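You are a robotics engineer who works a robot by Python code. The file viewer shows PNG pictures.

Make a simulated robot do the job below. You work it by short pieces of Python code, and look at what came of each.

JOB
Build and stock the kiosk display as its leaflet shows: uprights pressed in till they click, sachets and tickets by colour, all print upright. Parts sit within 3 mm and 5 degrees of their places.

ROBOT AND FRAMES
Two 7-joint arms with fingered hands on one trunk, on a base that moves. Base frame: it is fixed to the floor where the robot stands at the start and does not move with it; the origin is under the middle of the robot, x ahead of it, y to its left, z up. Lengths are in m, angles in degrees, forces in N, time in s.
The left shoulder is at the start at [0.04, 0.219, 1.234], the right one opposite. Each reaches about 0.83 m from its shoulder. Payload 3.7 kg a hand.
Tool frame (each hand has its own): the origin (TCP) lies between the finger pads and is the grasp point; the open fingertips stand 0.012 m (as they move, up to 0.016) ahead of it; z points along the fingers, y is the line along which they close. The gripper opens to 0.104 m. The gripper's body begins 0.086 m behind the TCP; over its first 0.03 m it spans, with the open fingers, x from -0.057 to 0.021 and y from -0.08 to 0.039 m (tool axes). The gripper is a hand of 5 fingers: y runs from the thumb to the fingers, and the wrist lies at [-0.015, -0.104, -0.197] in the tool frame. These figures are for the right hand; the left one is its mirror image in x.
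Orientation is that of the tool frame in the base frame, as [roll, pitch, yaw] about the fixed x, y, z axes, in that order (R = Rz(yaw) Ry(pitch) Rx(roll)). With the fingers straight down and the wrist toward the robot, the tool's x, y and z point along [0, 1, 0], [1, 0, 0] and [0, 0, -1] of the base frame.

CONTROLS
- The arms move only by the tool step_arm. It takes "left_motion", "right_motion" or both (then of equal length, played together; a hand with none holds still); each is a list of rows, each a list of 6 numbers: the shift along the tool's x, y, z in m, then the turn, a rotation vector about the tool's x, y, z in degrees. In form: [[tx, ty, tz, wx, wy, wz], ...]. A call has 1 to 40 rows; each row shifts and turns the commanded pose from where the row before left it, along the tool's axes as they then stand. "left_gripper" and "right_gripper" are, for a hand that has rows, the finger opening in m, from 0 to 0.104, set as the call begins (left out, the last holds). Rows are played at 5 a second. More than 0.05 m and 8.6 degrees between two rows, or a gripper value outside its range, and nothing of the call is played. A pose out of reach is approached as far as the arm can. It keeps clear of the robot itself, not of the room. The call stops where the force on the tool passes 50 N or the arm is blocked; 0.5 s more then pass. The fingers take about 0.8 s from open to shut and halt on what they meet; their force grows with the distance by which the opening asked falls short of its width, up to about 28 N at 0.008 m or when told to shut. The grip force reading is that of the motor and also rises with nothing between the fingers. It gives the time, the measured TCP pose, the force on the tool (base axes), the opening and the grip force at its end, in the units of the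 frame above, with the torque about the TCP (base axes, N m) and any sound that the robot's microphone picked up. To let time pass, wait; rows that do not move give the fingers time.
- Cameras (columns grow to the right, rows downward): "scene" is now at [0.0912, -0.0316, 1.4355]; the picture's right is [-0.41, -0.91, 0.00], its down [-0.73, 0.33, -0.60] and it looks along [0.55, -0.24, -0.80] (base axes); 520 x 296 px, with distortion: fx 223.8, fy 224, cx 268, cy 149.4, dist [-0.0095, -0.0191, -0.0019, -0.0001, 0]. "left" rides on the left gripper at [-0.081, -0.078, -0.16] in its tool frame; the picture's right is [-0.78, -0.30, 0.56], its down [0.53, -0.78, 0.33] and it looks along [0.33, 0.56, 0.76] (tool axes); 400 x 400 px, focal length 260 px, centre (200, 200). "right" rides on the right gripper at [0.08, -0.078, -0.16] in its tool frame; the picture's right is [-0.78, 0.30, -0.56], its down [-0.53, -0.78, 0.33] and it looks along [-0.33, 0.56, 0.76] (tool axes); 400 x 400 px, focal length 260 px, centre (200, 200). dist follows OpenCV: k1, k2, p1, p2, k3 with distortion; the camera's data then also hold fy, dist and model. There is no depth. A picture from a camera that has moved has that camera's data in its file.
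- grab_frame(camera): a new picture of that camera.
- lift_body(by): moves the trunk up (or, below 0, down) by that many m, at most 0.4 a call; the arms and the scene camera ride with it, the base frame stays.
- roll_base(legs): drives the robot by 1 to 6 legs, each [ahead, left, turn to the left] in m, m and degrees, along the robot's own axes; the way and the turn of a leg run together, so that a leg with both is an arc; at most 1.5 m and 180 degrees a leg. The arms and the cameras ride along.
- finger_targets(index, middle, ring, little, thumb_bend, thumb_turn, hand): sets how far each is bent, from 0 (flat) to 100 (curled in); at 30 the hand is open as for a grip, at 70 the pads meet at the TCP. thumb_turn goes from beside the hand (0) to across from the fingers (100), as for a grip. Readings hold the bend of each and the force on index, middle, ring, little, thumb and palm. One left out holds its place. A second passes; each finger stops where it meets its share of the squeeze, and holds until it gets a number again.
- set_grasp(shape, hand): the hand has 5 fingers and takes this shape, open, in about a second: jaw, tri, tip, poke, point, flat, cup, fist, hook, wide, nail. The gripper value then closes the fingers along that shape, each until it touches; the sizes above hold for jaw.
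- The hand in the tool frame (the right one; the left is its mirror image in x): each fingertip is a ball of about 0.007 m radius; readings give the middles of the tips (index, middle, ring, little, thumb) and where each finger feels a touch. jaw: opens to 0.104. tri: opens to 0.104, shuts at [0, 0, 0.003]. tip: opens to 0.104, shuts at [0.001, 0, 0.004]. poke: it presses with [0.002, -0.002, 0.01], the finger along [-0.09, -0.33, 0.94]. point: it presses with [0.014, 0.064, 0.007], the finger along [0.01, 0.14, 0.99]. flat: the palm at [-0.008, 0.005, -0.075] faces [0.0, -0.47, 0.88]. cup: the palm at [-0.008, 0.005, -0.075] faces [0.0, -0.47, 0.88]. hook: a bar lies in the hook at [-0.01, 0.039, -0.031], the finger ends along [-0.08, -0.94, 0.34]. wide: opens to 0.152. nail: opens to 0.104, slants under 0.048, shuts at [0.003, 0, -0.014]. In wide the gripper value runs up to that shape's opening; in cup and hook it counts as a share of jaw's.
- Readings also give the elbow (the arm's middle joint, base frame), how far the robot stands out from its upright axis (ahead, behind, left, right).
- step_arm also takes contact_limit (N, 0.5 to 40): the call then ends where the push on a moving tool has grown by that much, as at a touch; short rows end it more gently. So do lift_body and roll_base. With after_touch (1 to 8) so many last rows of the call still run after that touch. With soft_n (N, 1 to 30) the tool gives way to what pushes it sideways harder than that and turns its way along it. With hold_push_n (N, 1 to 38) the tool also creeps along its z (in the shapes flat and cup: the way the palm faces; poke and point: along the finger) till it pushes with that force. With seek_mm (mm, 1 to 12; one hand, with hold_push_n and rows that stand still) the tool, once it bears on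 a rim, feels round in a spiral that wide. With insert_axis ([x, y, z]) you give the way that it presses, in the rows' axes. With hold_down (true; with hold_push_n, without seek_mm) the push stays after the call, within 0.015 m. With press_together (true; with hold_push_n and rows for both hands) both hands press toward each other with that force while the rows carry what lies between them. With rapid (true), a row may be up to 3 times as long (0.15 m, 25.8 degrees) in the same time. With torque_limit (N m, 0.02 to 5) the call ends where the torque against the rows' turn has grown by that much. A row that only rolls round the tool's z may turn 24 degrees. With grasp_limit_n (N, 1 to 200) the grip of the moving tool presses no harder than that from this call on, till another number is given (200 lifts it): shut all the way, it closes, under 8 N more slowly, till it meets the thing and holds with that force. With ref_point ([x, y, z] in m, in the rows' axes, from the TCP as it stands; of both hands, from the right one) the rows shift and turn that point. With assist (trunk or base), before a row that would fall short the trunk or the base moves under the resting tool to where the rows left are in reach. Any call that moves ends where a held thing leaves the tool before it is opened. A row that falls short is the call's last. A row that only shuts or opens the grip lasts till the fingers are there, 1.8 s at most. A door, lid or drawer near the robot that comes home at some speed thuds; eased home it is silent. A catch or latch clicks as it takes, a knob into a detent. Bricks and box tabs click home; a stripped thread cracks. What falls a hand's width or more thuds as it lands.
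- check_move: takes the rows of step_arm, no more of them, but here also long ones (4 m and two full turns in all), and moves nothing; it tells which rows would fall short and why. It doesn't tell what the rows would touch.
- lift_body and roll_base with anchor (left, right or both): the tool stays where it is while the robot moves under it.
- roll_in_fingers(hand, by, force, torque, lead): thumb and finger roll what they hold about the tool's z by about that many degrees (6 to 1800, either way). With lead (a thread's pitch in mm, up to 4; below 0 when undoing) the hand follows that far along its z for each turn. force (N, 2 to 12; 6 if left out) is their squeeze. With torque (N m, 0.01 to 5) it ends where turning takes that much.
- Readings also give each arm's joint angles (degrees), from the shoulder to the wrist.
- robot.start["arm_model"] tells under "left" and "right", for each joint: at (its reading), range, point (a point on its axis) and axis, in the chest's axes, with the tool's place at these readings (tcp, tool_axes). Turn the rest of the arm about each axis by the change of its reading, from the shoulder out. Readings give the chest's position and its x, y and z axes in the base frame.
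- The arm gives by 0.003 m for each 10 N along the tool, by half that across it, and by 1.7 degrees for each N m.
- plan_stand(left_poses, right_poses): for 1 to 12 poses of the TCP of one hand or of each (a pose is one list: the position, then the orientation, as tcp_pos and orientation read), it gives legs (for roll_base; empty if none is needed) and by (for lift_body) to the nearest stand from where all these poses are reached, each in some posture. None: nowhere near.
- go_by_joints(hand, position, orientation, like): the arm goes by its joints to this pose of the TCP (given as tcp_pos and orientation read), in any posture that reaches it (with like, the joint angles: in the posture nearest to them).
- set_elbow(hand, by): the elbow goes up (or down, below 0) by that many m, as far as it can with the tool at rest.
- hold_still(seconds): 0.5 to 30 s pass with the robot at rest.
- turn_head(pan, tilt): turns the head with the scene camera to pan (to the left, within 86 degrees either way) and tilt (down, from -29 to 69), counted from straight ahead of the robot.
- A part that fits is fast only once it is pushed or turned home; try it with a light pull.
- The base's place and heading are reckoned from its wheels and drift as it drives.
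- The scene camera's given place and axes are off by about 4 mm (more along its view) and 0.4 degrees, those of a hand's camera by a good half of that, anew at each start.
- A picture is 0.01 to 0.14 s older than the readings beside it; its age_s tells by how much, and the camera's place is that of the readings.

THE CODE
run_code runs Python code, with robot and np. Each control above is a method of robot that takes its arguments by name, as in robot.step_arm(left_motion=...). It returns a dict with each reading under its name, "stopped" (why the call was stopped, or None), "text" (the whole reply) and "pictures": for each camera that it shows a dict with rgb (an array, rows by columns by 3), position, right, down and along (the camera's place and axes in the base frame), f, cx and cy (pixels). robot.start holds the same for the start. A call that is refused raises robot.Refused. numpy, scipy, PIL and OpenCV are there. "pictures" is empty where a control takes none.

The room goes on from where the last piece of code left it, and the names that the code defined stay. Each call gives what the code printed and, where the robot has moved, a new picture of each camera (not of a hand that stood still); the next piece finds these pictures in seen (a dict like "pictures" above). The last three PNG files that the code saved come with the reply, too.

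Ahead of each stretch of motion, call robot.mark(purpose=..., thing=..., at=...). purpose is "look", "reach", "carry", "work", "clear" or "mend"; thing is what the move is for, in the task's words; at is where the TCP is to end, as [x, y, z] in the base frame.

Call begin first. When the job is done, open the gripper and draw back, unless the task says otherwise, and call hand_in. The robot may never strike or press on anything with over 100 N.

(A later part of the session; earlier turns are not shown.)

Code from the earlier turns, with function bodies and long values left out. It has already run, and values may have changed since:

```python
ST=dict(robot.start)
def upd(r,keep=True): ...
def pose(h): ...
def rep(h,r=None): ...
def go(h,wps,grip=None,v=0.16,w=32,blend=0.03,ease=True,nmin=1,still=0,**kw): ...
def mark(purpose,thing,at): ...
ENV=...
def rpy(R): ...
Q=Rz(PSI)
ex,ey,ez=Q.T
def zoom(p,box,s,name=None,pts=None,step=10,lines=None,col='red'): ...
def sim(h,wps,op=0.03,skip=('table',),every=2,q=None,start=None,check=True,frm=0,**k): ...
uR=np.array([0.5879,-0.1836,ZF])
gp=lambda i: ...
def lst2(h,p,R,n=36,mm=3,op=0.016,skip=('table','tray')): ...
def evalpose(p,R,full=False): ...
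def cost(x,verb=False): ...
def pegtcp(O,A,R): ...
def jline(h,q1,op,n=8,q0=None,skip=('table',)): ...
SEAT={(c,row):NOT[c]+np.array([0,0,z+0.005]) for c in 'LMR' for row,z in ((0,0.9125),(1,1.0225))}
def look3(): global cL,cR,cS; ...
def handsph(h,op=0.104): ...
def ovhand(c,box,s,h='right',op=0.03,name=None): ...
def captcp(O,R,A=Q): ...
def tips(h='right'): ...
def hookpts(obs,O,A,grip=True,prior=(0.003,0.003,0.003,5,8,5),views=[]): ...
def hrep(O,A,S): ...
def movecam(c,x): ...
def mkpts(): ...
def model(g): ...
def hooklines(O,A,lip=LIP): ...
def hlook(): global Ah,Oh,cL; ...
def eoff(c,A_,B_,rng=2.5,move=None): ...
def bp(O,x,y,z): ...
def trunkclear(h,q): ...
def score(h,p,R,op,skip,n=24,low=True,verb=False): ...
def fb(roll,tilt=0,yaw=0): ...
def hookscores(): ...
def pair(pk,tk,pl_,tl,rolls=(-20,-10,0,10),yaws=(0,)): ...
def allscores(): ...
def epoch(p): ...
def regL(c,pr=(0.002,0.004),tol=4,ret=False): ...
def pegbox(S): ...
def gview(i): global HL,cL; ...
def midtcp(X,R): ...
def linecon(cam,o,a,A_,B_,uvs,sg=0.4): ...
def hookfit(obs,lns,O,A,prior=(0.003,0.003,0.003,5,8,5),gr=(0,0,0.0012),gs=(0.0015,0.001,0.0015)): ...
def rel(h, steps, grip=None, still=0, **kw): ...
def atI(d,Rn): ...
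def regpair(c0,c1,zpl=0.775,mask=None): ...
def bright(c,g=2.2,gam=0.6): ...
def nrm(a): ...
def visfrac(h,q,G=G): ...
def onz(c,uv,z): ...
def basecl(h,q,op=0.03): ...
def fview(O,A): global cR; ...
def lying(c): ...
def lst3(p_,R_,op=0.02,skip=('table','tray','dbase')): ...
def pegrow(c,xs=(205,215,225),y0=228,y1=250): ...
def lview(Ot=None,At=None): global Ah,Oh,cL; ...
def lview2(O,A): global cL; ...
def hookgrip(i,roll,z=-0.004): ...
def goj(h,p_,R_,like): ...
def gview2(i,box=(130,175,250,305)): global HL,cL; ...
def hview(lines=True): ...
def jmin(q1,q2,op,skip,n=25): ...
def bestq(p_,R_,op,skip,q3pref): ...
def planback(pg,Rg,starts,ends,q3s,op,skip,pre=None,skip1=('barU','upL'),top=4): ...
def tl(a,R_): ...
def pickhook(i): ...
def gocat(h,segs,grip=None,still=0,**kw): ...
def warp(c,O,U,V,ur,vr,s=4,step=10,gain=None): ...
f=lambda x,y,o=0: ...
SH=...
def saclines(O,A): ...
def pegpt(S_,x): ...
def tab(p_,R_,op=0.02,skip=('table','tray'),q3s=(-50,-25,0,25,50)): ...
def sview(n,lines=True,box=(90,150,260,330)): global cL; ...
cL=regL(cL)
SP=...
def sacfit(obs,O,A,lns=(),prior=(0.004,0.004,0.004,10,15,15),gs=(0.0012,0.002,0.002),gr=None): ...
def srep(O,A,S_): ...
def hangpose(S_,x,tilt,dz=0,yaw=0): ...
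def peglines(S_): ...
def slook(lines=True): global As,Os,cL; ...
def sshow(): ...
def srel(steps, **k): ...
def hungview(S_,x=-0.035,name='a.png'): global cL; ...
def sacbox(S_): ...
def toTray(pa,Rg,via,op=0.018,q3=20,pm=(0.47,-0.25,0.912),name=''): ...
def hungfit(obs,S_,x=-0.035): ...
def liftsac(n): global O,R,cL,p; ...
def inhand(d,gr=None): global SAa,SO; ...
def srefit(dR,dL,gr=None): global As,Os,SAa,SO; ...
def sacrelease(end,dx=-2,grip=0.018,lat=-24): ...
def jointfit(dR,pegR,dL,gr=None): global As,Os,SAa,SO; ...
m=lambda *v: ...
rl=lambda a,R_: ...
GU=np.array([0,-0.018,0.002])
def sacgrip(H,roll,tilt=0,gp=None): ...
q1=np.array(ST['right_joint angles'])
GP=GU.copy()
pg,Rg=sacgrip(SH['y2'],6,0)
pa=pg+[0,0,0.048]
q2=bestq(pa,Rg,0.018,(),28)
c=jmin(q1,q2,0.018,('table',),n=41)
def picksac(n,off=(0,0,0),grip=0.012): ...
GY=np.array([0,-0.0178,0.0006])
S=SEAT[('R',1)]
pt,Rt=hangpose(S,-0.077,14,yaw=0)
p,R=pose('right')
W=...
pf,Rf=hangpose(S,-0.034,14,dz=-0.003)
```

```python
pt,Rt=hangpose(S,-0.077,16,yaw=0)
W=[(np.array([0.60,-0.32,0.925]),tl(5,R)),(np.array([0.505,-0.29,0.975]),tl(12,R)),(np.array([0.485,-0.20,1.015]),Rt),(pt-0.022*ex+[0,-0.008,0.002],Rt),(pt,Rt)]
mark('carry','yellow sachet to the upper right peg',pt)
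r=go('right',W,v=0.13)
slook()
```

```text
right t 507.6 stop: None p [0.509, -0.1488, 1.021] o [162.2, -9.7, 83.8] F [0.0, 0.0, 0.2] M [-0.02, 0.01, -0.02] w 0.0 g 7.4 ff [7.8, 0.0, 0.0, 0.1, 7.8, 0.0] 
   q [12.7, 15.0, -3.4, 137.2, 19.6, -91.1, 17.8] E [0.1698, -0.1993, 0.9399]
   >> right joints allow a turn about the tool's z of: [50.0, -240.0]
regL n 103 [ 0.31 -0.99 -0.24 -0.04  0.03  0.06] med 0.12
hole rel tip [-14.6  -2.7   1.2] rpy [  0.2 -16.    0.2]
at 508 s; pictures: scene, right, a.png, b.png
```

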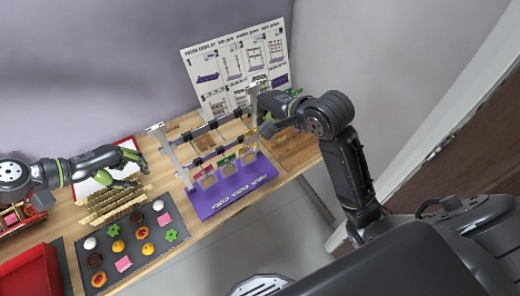

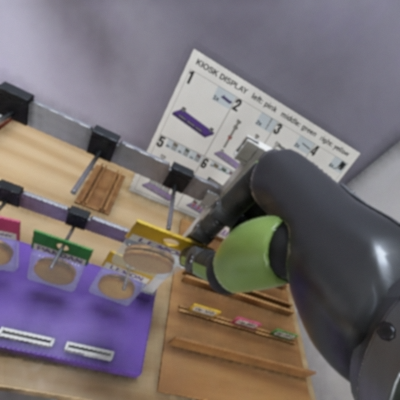

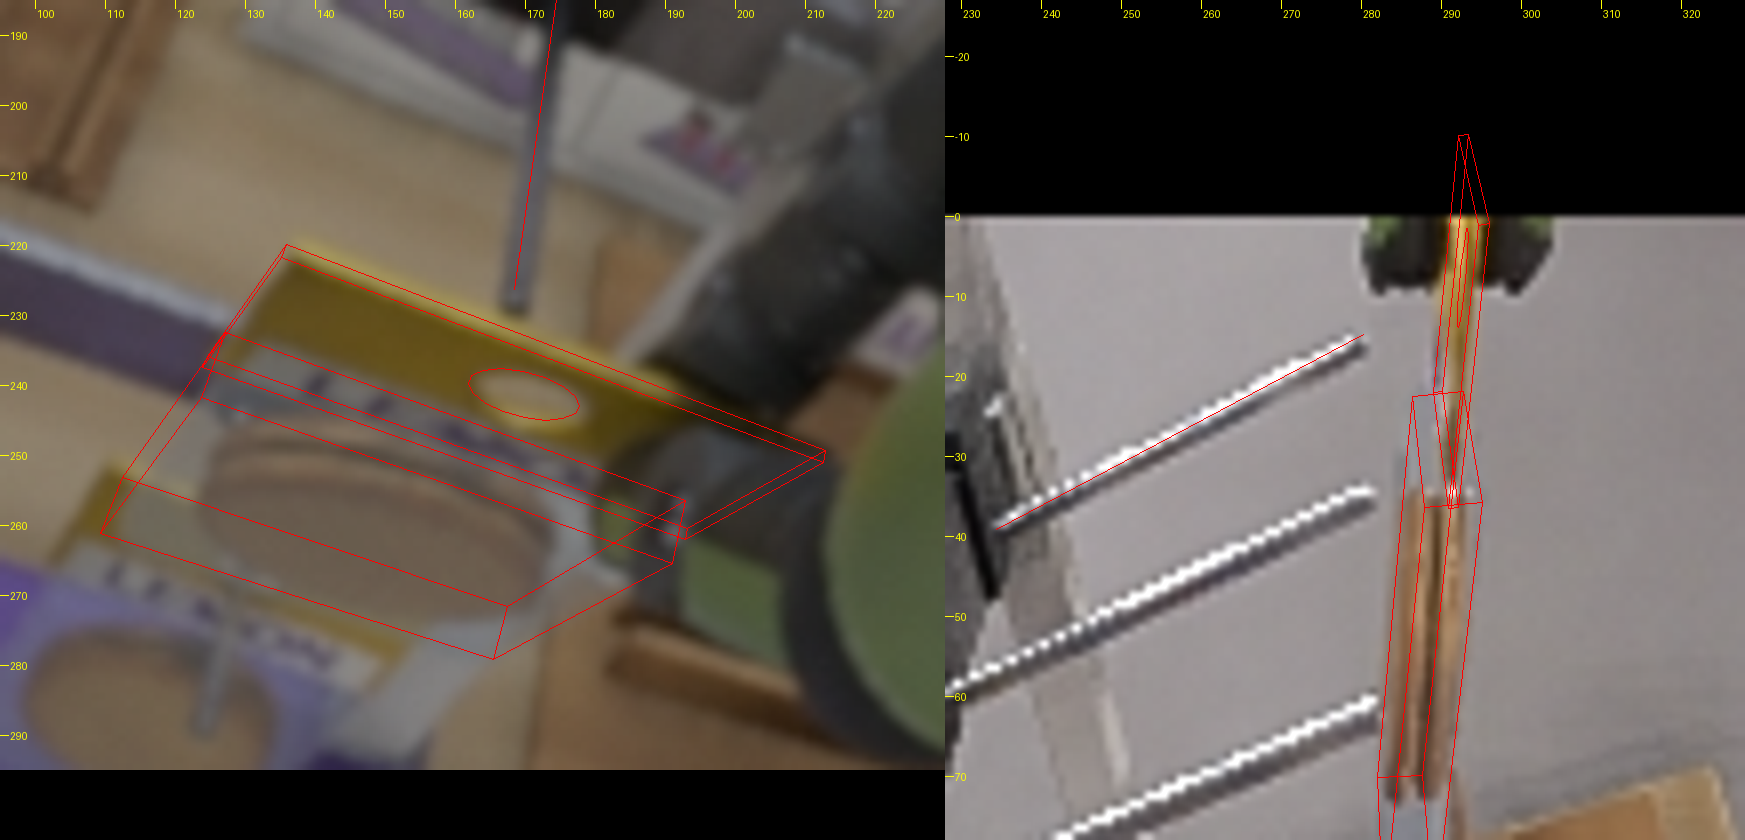

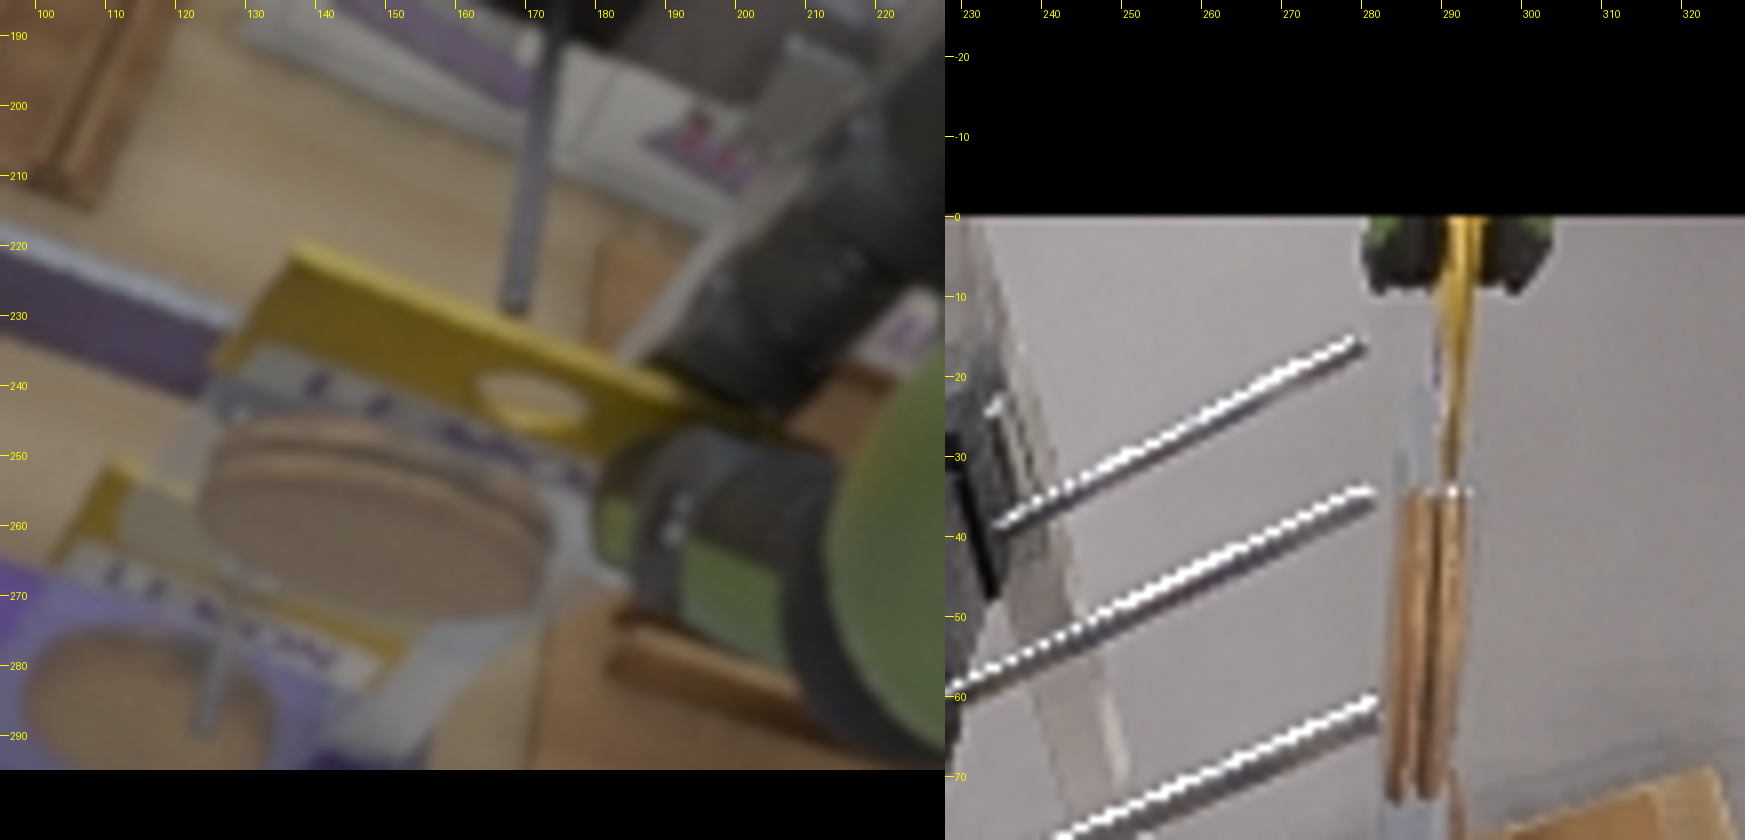

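```python
zoom(cL,(265,0,315,105),9,name='a.png',step=5,lines=None)
SP['bC']=(0,0,-0.0515)
jointfit({'TL':(137.3,219.7),'BL':(125.5,237),'H':(171,242.5),'lTL':(132.3,233.5),'pL':(111,260.5)},[(173.3,195),(168.7,227)],{'mBL':(291.3,34.7),'bC':(287.8,53.7)},gr=GY)
```

```text
[-0.3  0.6 -0.4  0.1  0.   0.1  0.6 -1.4 -0.3  0.2 -0.   0.3  0.1 -0.3 -0.1  0.  -0.2  1.3  0. ] cam shift [ 0.2  0.2 -0.1]
x -79.6 hole rel axis (y,z) [-3.1  1.3] rpy [  0.4 -16.3  -0.8]
at 508 s; pictures: a.png
```

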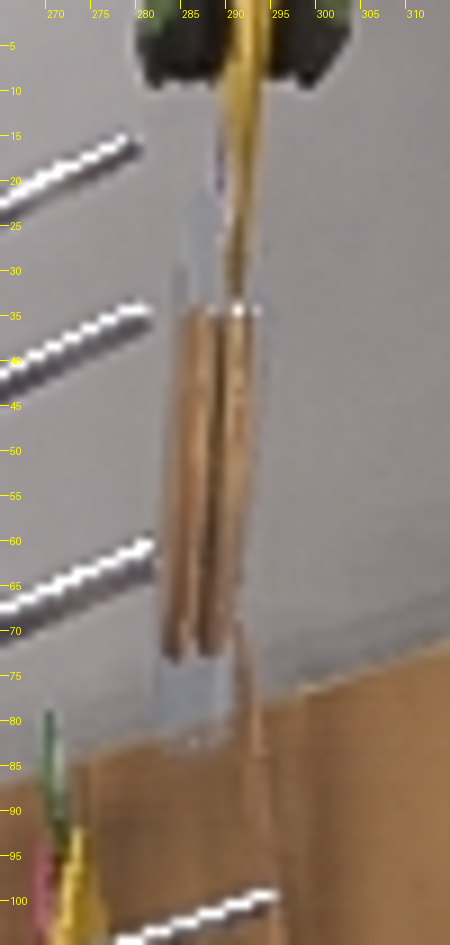

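```python
mark('carry','yellow sachet onto the upper right peg',hangpose(S,-0.056,16)[0])
r=srel([(-0.071,0,-0.5,16,0),(-0.055,0,-0.5,16,-0.5)],v=0.025,contact_limit=2)
slook()
```

```text
right t 509.5 stop: None p [0.5352, -0.1466, 1.0183] o [162.0, -9.3, 83.7] F [-0.4, 0.2, -0.4] M [0.0, -0.03, -0.02] w 0.0 g 7.7 ff [7.8, 0.0, 0.0, 0.0, 7.8, 0.0] 
   q [15.6, 14.0, -5.9, 132.2, 17.5, -88.9, 17.4] E [0.1854, -0.1933, 0.9446]
   >> right joints allow a turn about the tool's z of: [60.0, -230.0]
regL n 103 [ 0.99 -0.97 -0.03 -0.   -0.01  0.03] med 0.10
hole rel tip [11.   0.  -0.1] rpy [ -0.  -16.4  -0.8]
at 510 s; pictures: scene, right, a.png, b.png
```

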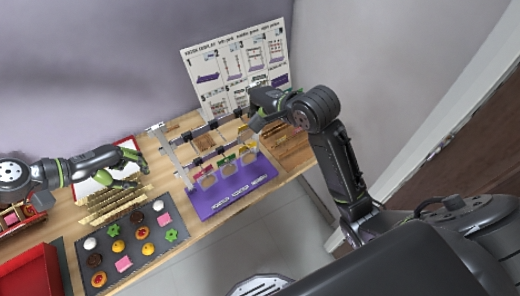

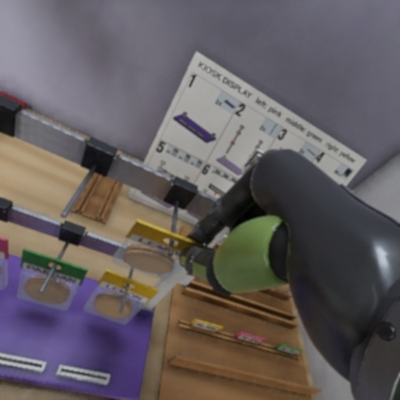

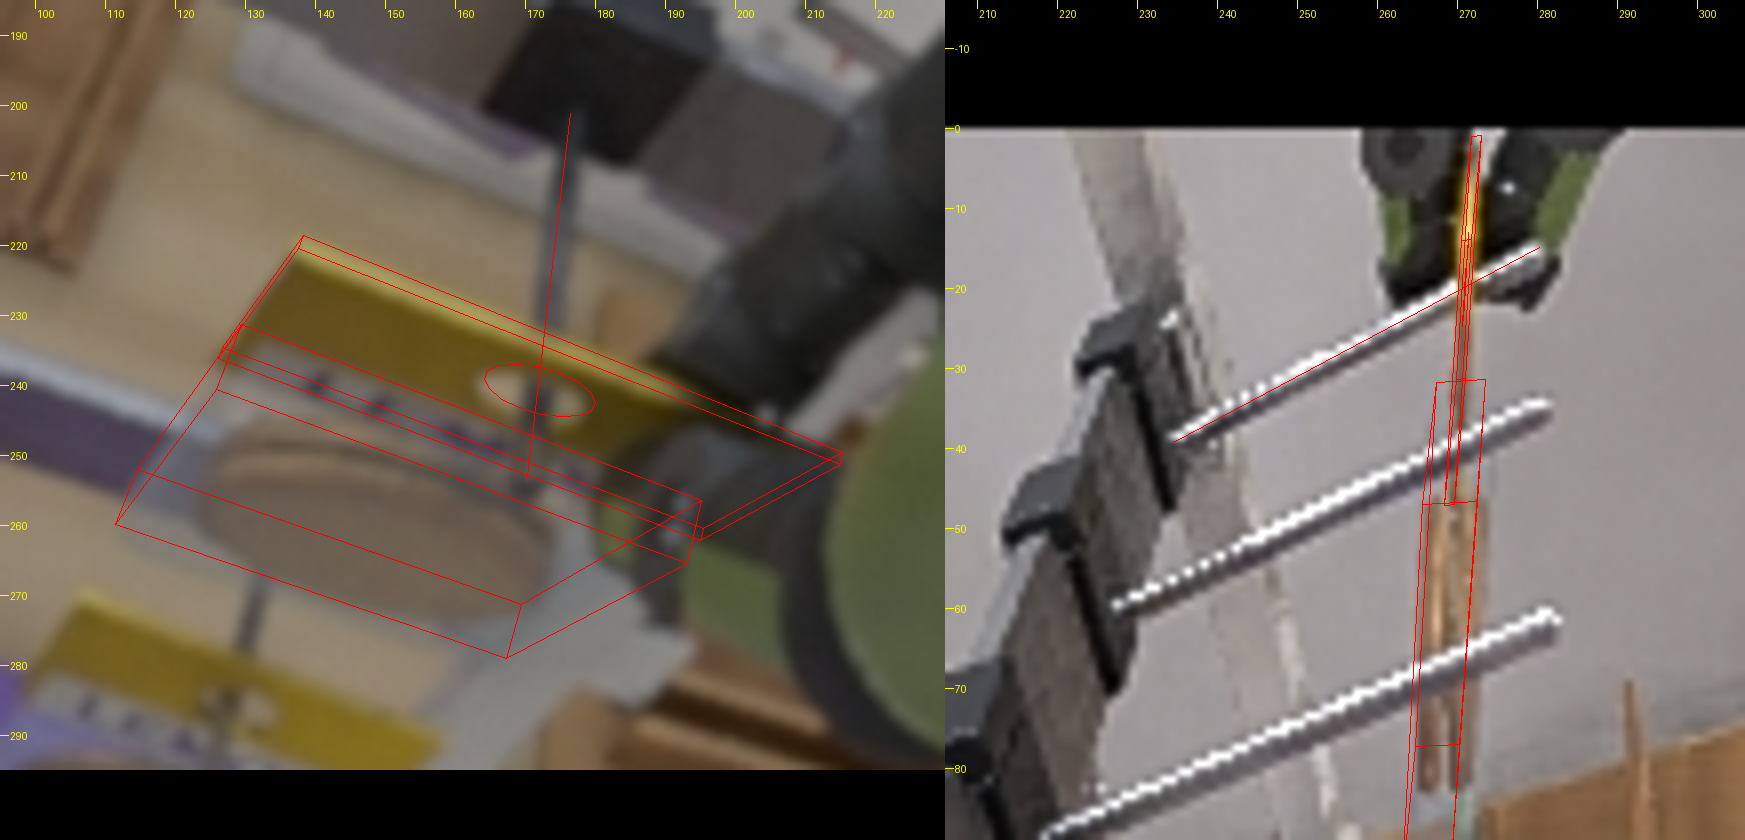

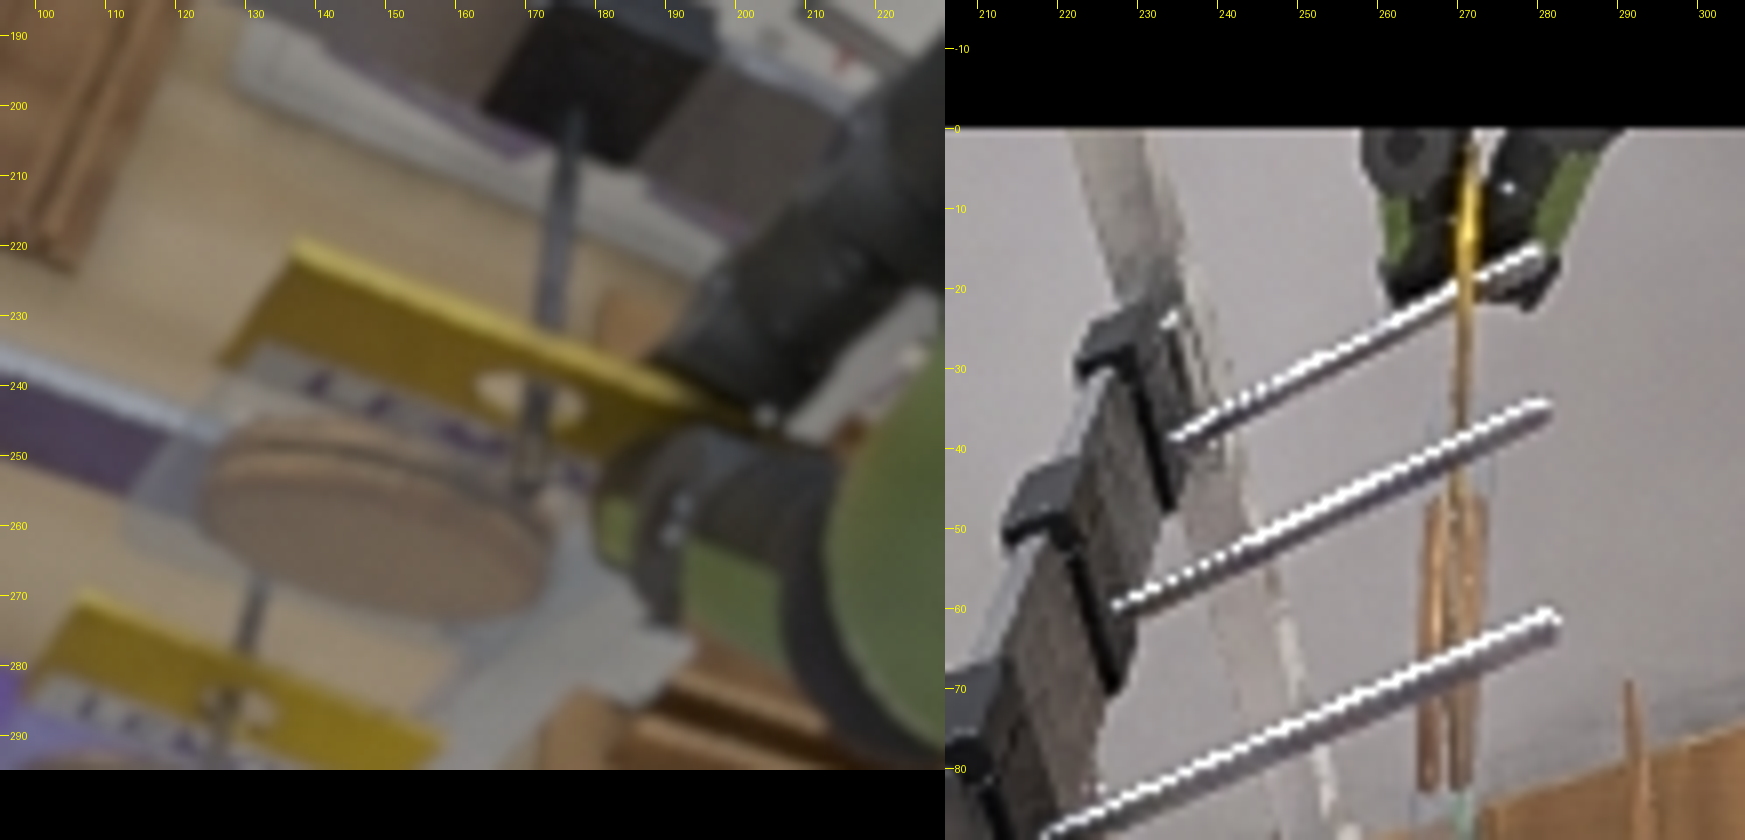

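```python
jointfit({'TL':(137.3,219.5),'BL':(125.7,236.7),'H':(170.7,242.3),'lTL':(132.3,233.5),'pL':(111.5,261)},[(175.7,208),(170.3,253)],{'TL':(271.3,14),'TR':(271.8,1),'bC':(269,64.5)},gr=GY)
mark('carry','yellow sachet along the upper right peg',hangpose(S,-0.034,16)[0])
r=srel([(-0.040,-0.3,0,16,0),(-0.0345,-2.6,0,16,0)],v=0.03,contact_limit=2)
slook()
```

```text
[-0.3  0.3 -0.8  0.7  0.6 -0.2  0.5 -1.6 -0.7  0.3 -0.1  0.4  0.7  0.3 -0.6 -1.2 -0.1  0.1 -0.2  1.   0.2] cam shift [0.1 0.1 0.2]
x -53.5 hole rel axis (y,z) [0.6 0.8] rpy [ -0.2 -15.9  -0.5]
right t 511.1 stop: None p [0.5539, -0.1485, 1.0132] o [162.1, -9.1, 84.2] F [-0.6, -0.6, -0.1] M [-0.02, 0.01, 0.01] w 0.0 g 7.5 ff [7.7, 0.1, 0.1, 0.1, 7.8, 0.0] 
   q [17.6, 13.6, -6.7, 128.0, 17.6, -86.7, 16.5] E [0.1944, -0.1919, 0.9445]
   >> right joints allow a turn about the tool's z of: [70.0, -230.0]
regL n 103 [ 0.95 -0.93 -0.03 -0.   -0.01  0.02] med 0.13
hole rel tip [29.6 -0.6 -5.4] rpy [ -0.4 -15.8   0.1]
at 511 s; pictures: scene, right, a.png, b.png
```

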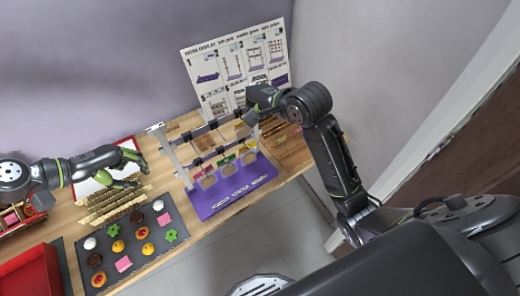

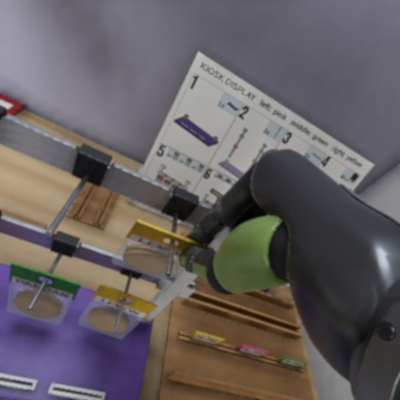

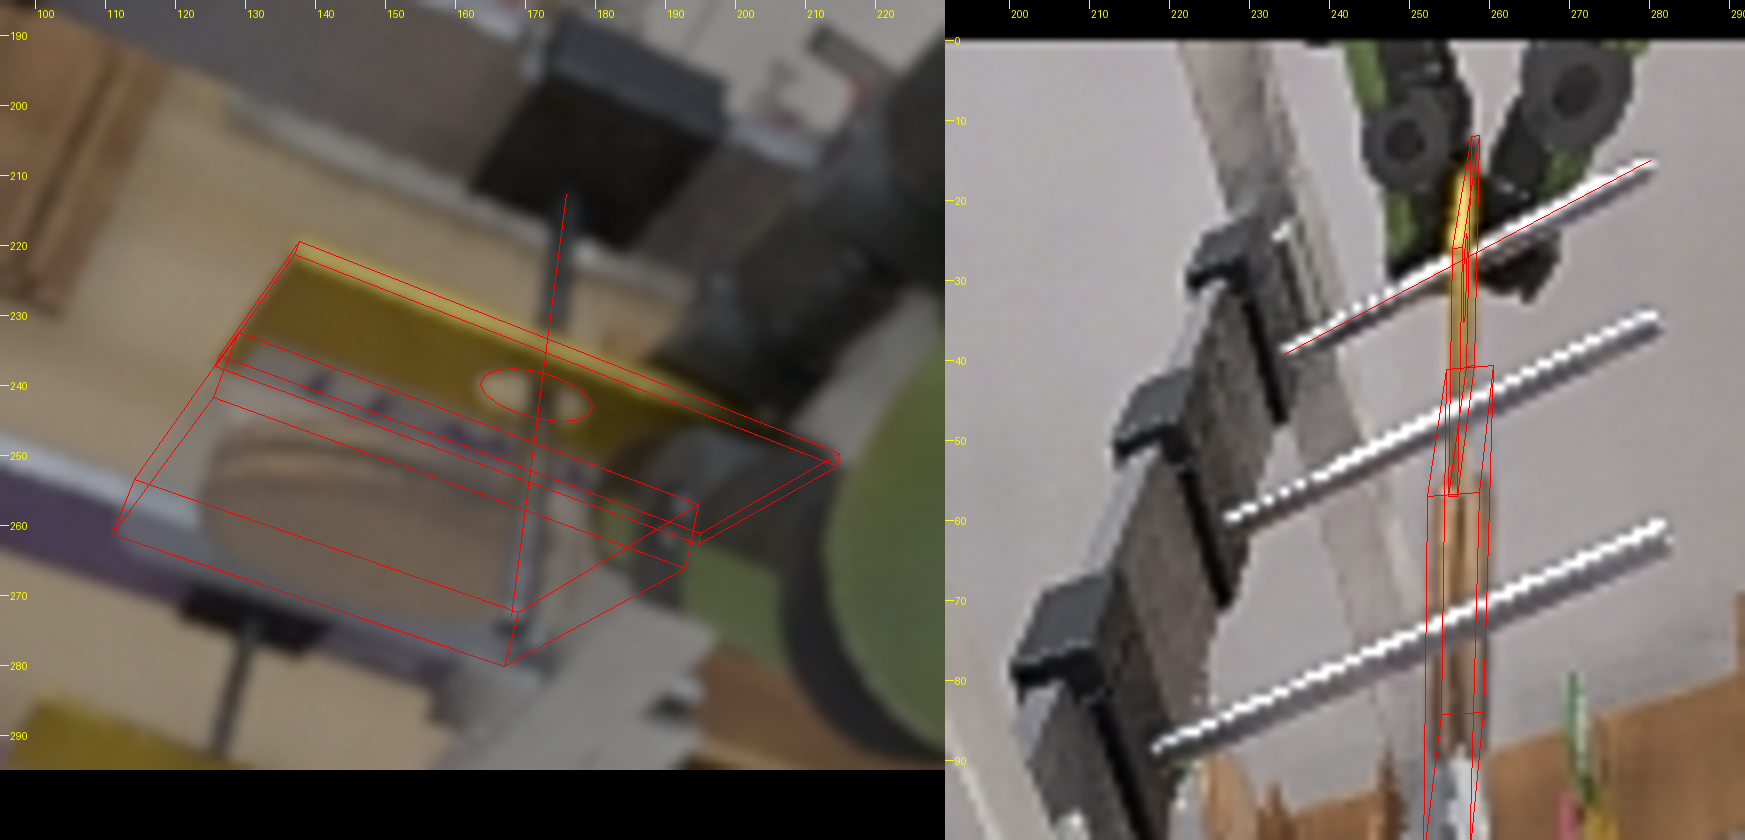

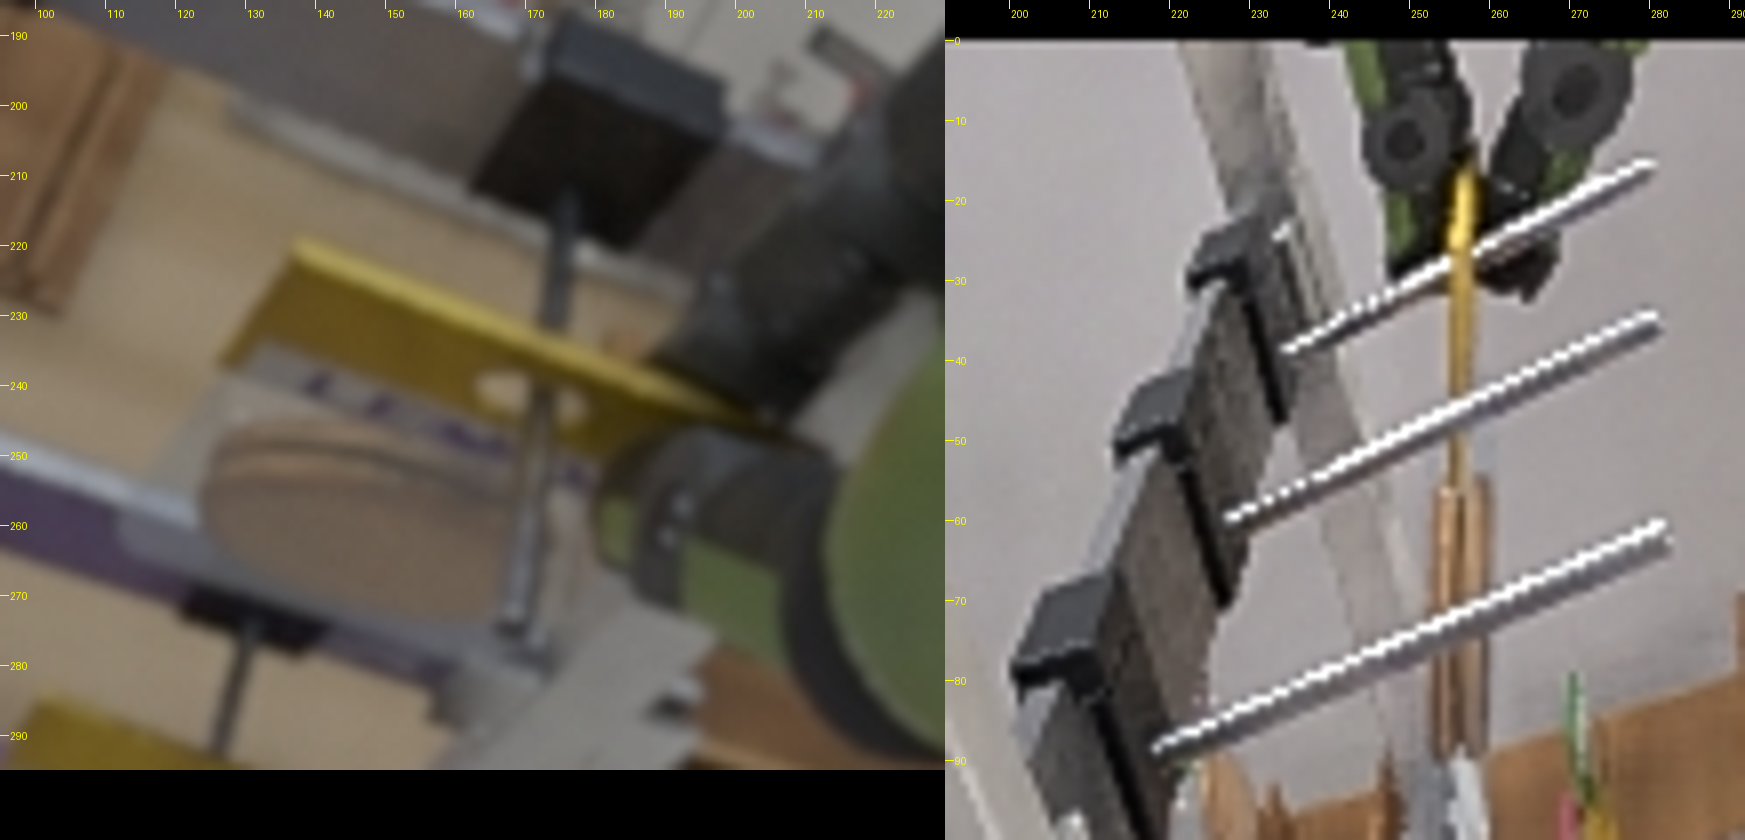

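```python
def uprelease(end,grip=0.014,up=27,dx=-2):
    p,R=pose('right'); m=lambda *v: p+Q@np.array(v)/1e3
    return gocat('right',[([(m(dx,0,1),R)],dict(v=0.01)),([(m(dx-1,0,up),R),(m(-50,-4,up+3),R),end],dict(v=0.09,blend=0.005))],grip=grip)
end=(np.array([0.485,-0.20,1.035]),tl(16,fb(-3)))
mark('clear','yellow sachet',end[0])
r=uprelease(end); ENV['sacR1']=sacbox(S)
hungview(S)
pg,Rg=sacgrip(SH['g2'],-22,7); pa=pg+[0,0,0.048]; q1=np.array(ST['right_joint angles'])
ENV['sachB']=(np.array([0.688,-0.495,0.76]),np.array([0.709,-0.346,0.861]))
for q3 in (5,20,35):
    q2=bestq(pa,Rg,0.014,(),q3); print(q3,q2.round(),jmin(q1,q2,0.014,('table',)))
W=[(np.array([0.52,-0.30,1.0]),tl(12,fb(-12))),(np.array([0.62,-0.43,0.93]),Rg),(pa,Rg)]
_=sim('right',W,op=0.014,skip=('table','tray'),v=0.15,every=3)
```

```text
right t 515.0 stop: None p [0.484, -0.2014, 1.0322] o [164.2, 2.6, 87.2] F [0.6, 0.3, -1.1] M [0.01, 0.02, 0.0] w 0.013 g 0.1 ff [0.0, 0.0, 0.0, 0.0, 0.1, 0.0] 
   q [14.0, 24.3, 1.1, 139.2, 26.0, -95.7, 10.1] E [0.1606, -0.2471, 0.9588]
   >> right joints allow a turn about the tool's z of: [70.0, -230.0]
regL n 102 [ 0.89 -0.87 -0.12 -0.02 -0.03  0.05] med 0.13
5 [ 53.  19.   6.  39.  13. -46. -38.] ((0.028, 'sachB:12', np.float64(1.0)), 0.169)
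20 [ 55.  15.  20.  39.   3. -47. -45.] ((0.028, 'sachB:12', np.float64(1.0)), 0.169)
35 [ 57.  10.  34.  39.  -6. -47. -52.] ((0.028, 'sachB:12', np.float64(1.0)), 0.169)
16 rows: every row is in reach
   [ 0.484 -0.201  1.032] [ 14  24   1 139  26 -95  10] e0.000 E [ 0.16 -0.25  0.96] (0.056, 'sacR1:0')
   [ 0.5   -0.245  1.018] [ 14  28   3 132  27 -91   5] e0.000 E [ 0.15 -0.26  0.97] (0.057, 'upR:1')
   [ 0.534 -0.318  0.99 ] [ 17  31   2 117  25 -82  -3] e0.000 E [ 0.16 -0.28  0.98] (0.064, 'post:32')
   [ 0.582 -0.381  0.957] [ 25  32  -2  98  23 -72 -10] e0.000 E [ 0.19 -0.29  1.  ] (0.046, 'post:26')
   [ 0.635 -0.439  0.924] [ 36  30  -7  74  21 -60 -18] e0.000 E [ 0.24 -0.29  1.02] (0.044, 'post:25')
   [ 0.692 -0.477  0.902] [ 52  26 -11  42  23 -46 -29] e0.000 E [ 0.3  -0.28  1.07] (0.03, 'sachB:12')
   [ 0.696 -0.48   0.901] [ 54  25 -11  39  24 -44 -30] e0.000 E [ 0.31 -0.28  1.08] (0.028, 'sachB:12')
at 515 s; pictures: scene, right, a.png
```

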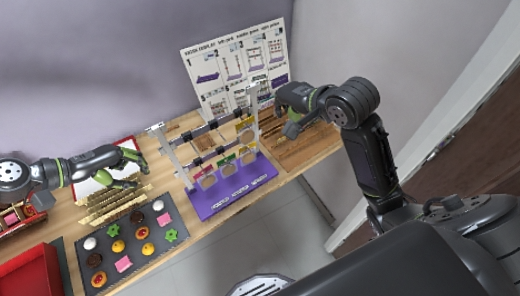

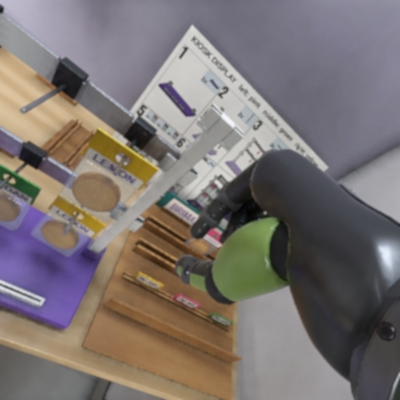

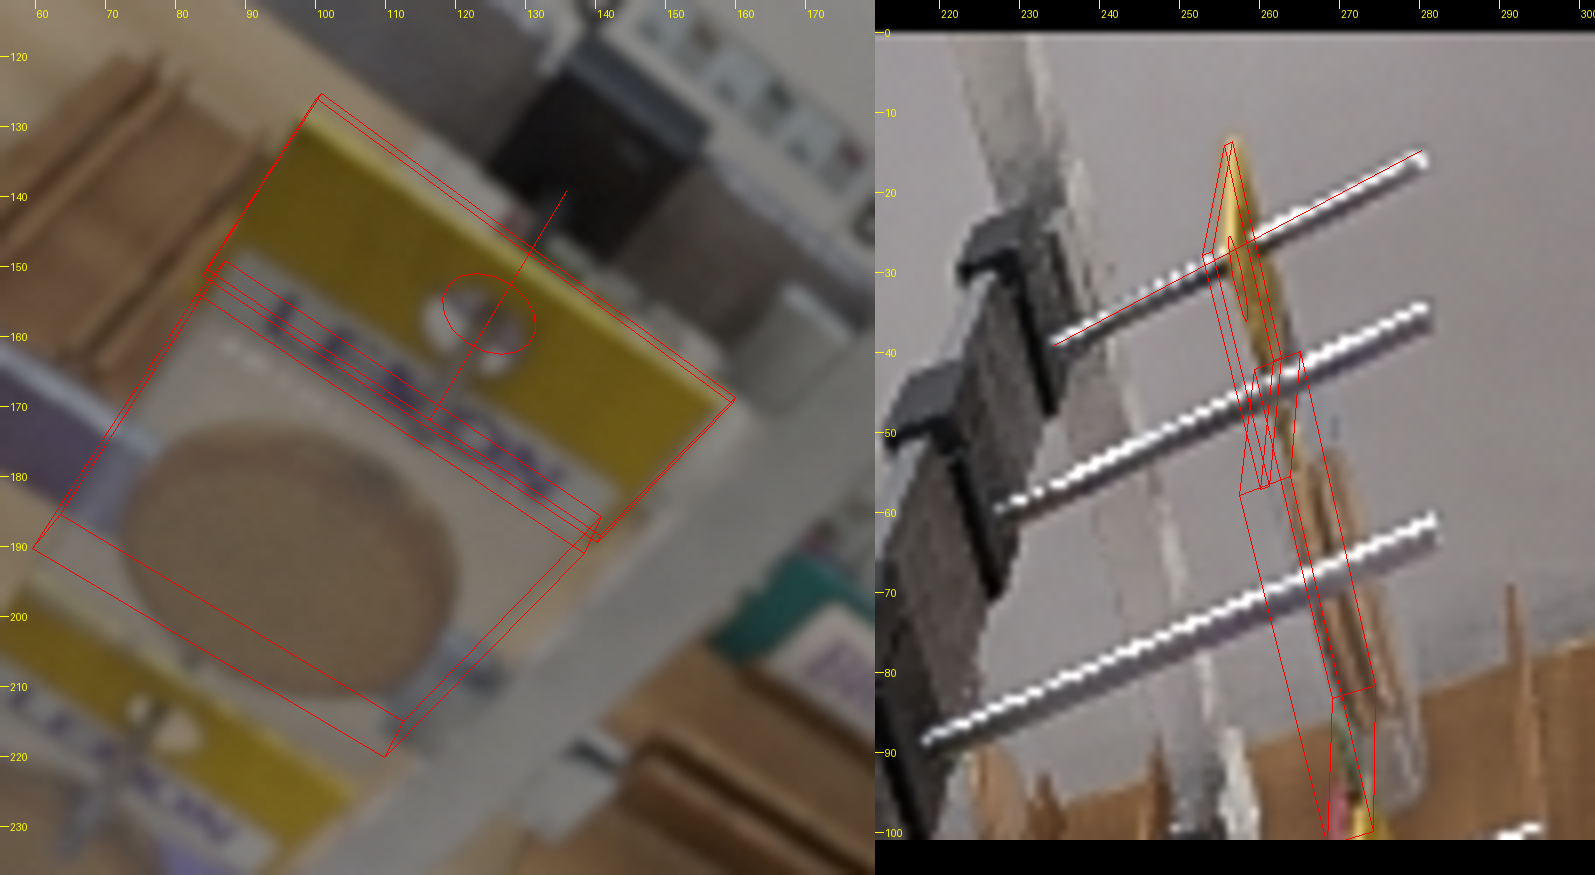

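```python
q2=bestq(pa,Rg,0.014,(),20)
mark('reach','back green sachet',pa); r=goj('right',pa,Rg,q2); sview('g2',box=(60,150,230,330))
```

```text
right t 519.4 stop: None p [0.6961, -0.4805, 0.9009] o [172.6, 22.0, 84.9] F [-0.1, -1.0, -0.4] M [0.01, 0.01, 0.01] w 0.013 g 0.0 ff [0.0, 0.1, 0.1, 0.0, 0.0, 0.1] 
   q [53.4, 14.9, 18.4, 41.3, 4.5, -48.1, -44.0] E [0.332, -0.2402, 1.0696]
regL n 102 [ 0.6  -1.33 -0.23  0.01 -0.04  0.06] med 0.13
[[ 15.8 -19.5  51.4]
 [-14.4 -18.5  49.2]] [0.0, 0.1, 0.1, 0.0, 0.0, 0.1]
at 519 s; pictures: scene, right, a.png
```

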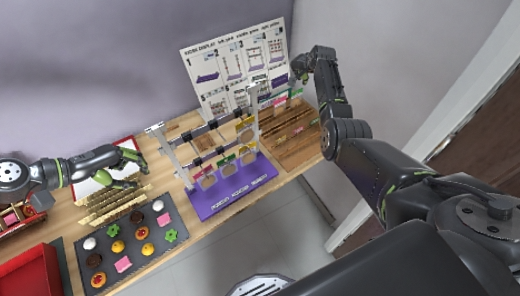

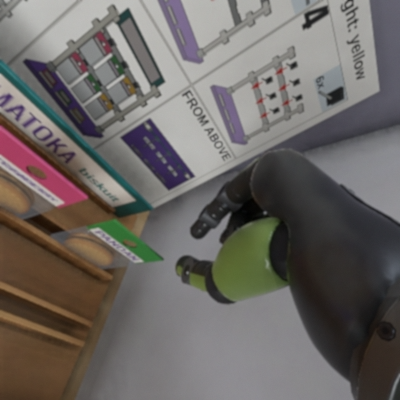

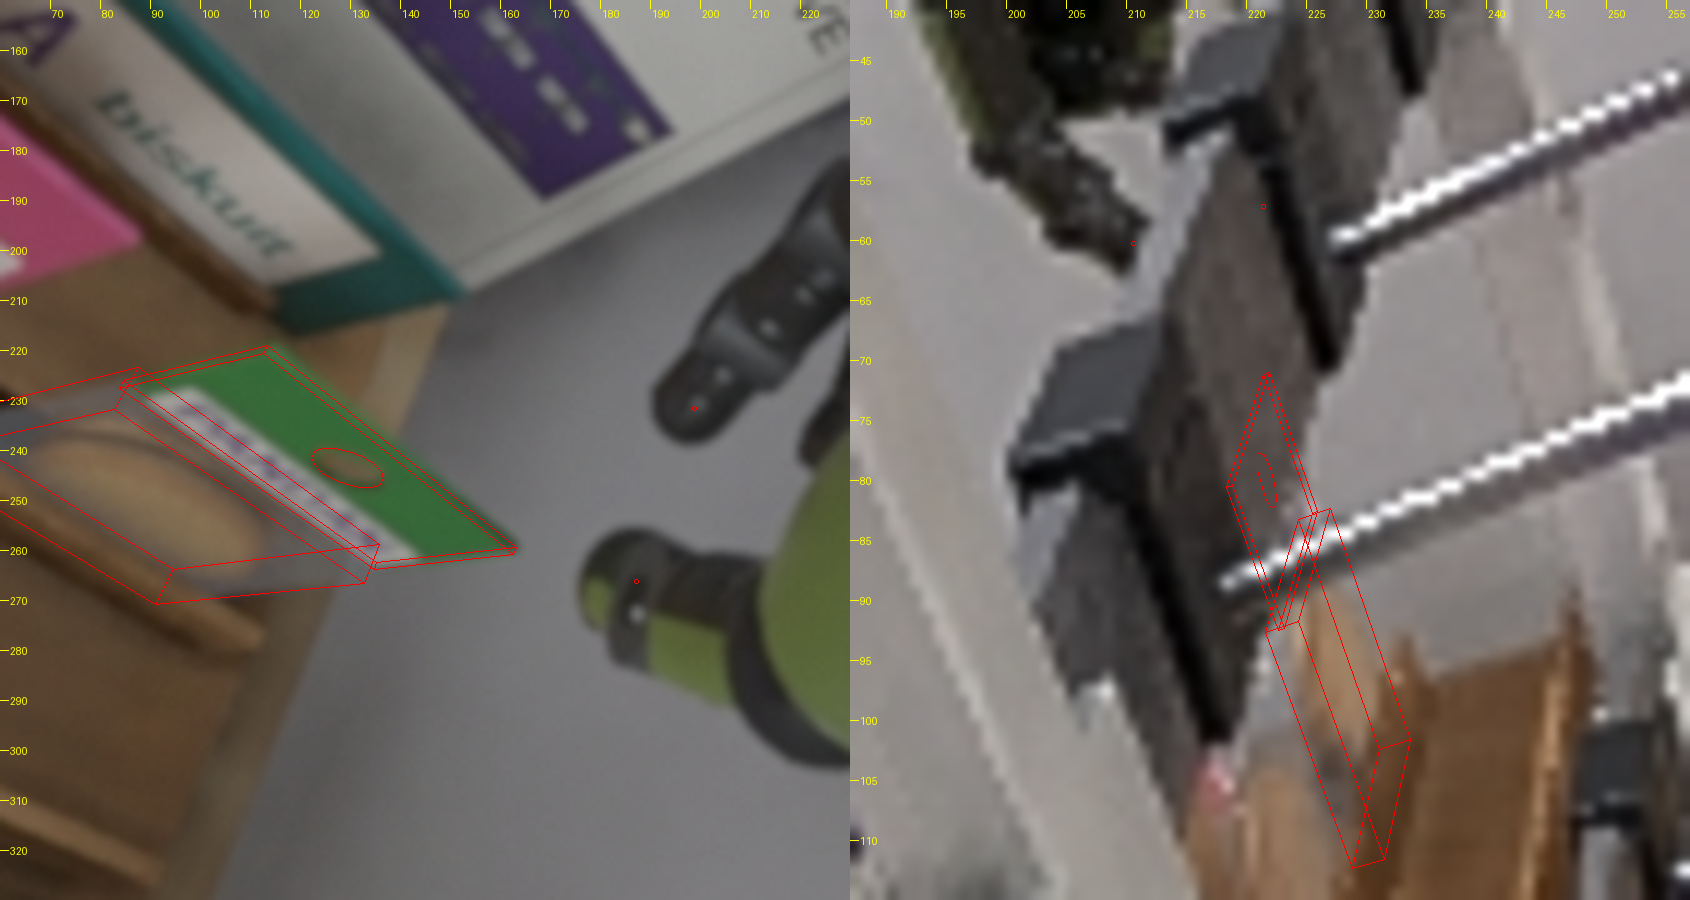

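```python
mark('reach','back green sachet',pg)
picksac('g2',off=(1,-2,-1))
liftsac('g2')
```

```text
[  0.6793 -19.0108  50.2895] [  0.3207  -0.9892 -49.2895]
right t 521.0 stop: None p [0.6969, -0.4808, 0.8519] o [172.5, 22.0, 84.8] F [0.3, -0.4, -0.1] M [-0.02, 0.0, -0.03] w 0.0098 g 0.1 ff [0.0, 0.1, 0.1, 0.1, 0.1, 0.0] 
   q [55.1, 15.8, 18.2, 28.1, 6.1, -36.9, -46.2] E [0.3351, -0.2475, 1.0769]
   >> right joints allow a turn about the tool's z of: [50.0, -10.0]
[  1.1366 -18.9725   1.3381] [0.0, 0.1, 0.1, 0.1, 0.1, 0.0]
right t 522.3 stop: None p [0.6969, -0.4809, 0.8521] o [172.6, 22.0, 84.9] F [-0.3, 0.0, -0.7] M [0.01, -0.02, 0.0] w 0.0001 g 7.5 ff [6.7, 0.1, 0.0, 0.0, 6.6, 0.0] 
   q [55.1, 15.8, 18.2, 28.2, 6.1, -36.9, -46.2] E [0.3351, -0.2475, 1.0769]
   >> right joints allow a turn about the tool's z of: [50.0, -10.0]
[[0.0006, 0.0011, 0.0043], None, None, None, [0.0001, -0.001, 0.0048]]
[[  7.7 -17.8   1.4]
 [ -5.3 -19.2   1.2]]
right t 524.2 stop: None p [0.6985, -0.4794, 0.8993] o [172.6, 21.9, 85.0] F [-0.4, -0.2, 0.0] M [0.02, -0.01, 0.02] w 0.0001 g 6.9 ff [6.5, 0.0, 0.0, 0.1, 6.5, 0.0] 
   q [54.1, 15.2, 17.6, 39.7, 4.8, -47.2, -43.7] E [0.3315, -0.2459, 1.0722]
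   >> right joints allow a turn about the tool's z of: [70.0, -20.0]
[[0.0006, -0.0001, 0.0038], None, None, None, [0.0008, -0.0009, 0.0045]] [0.0017, 0.0061, 0.0039] [-0.0001, -0.0068, 0.0032]
regL n 103 [ 0.75 -1.2  -0.34 -0.01 -0.02  0.04] med 0.13
at 524 s; pictures: scene, right, b.png
```

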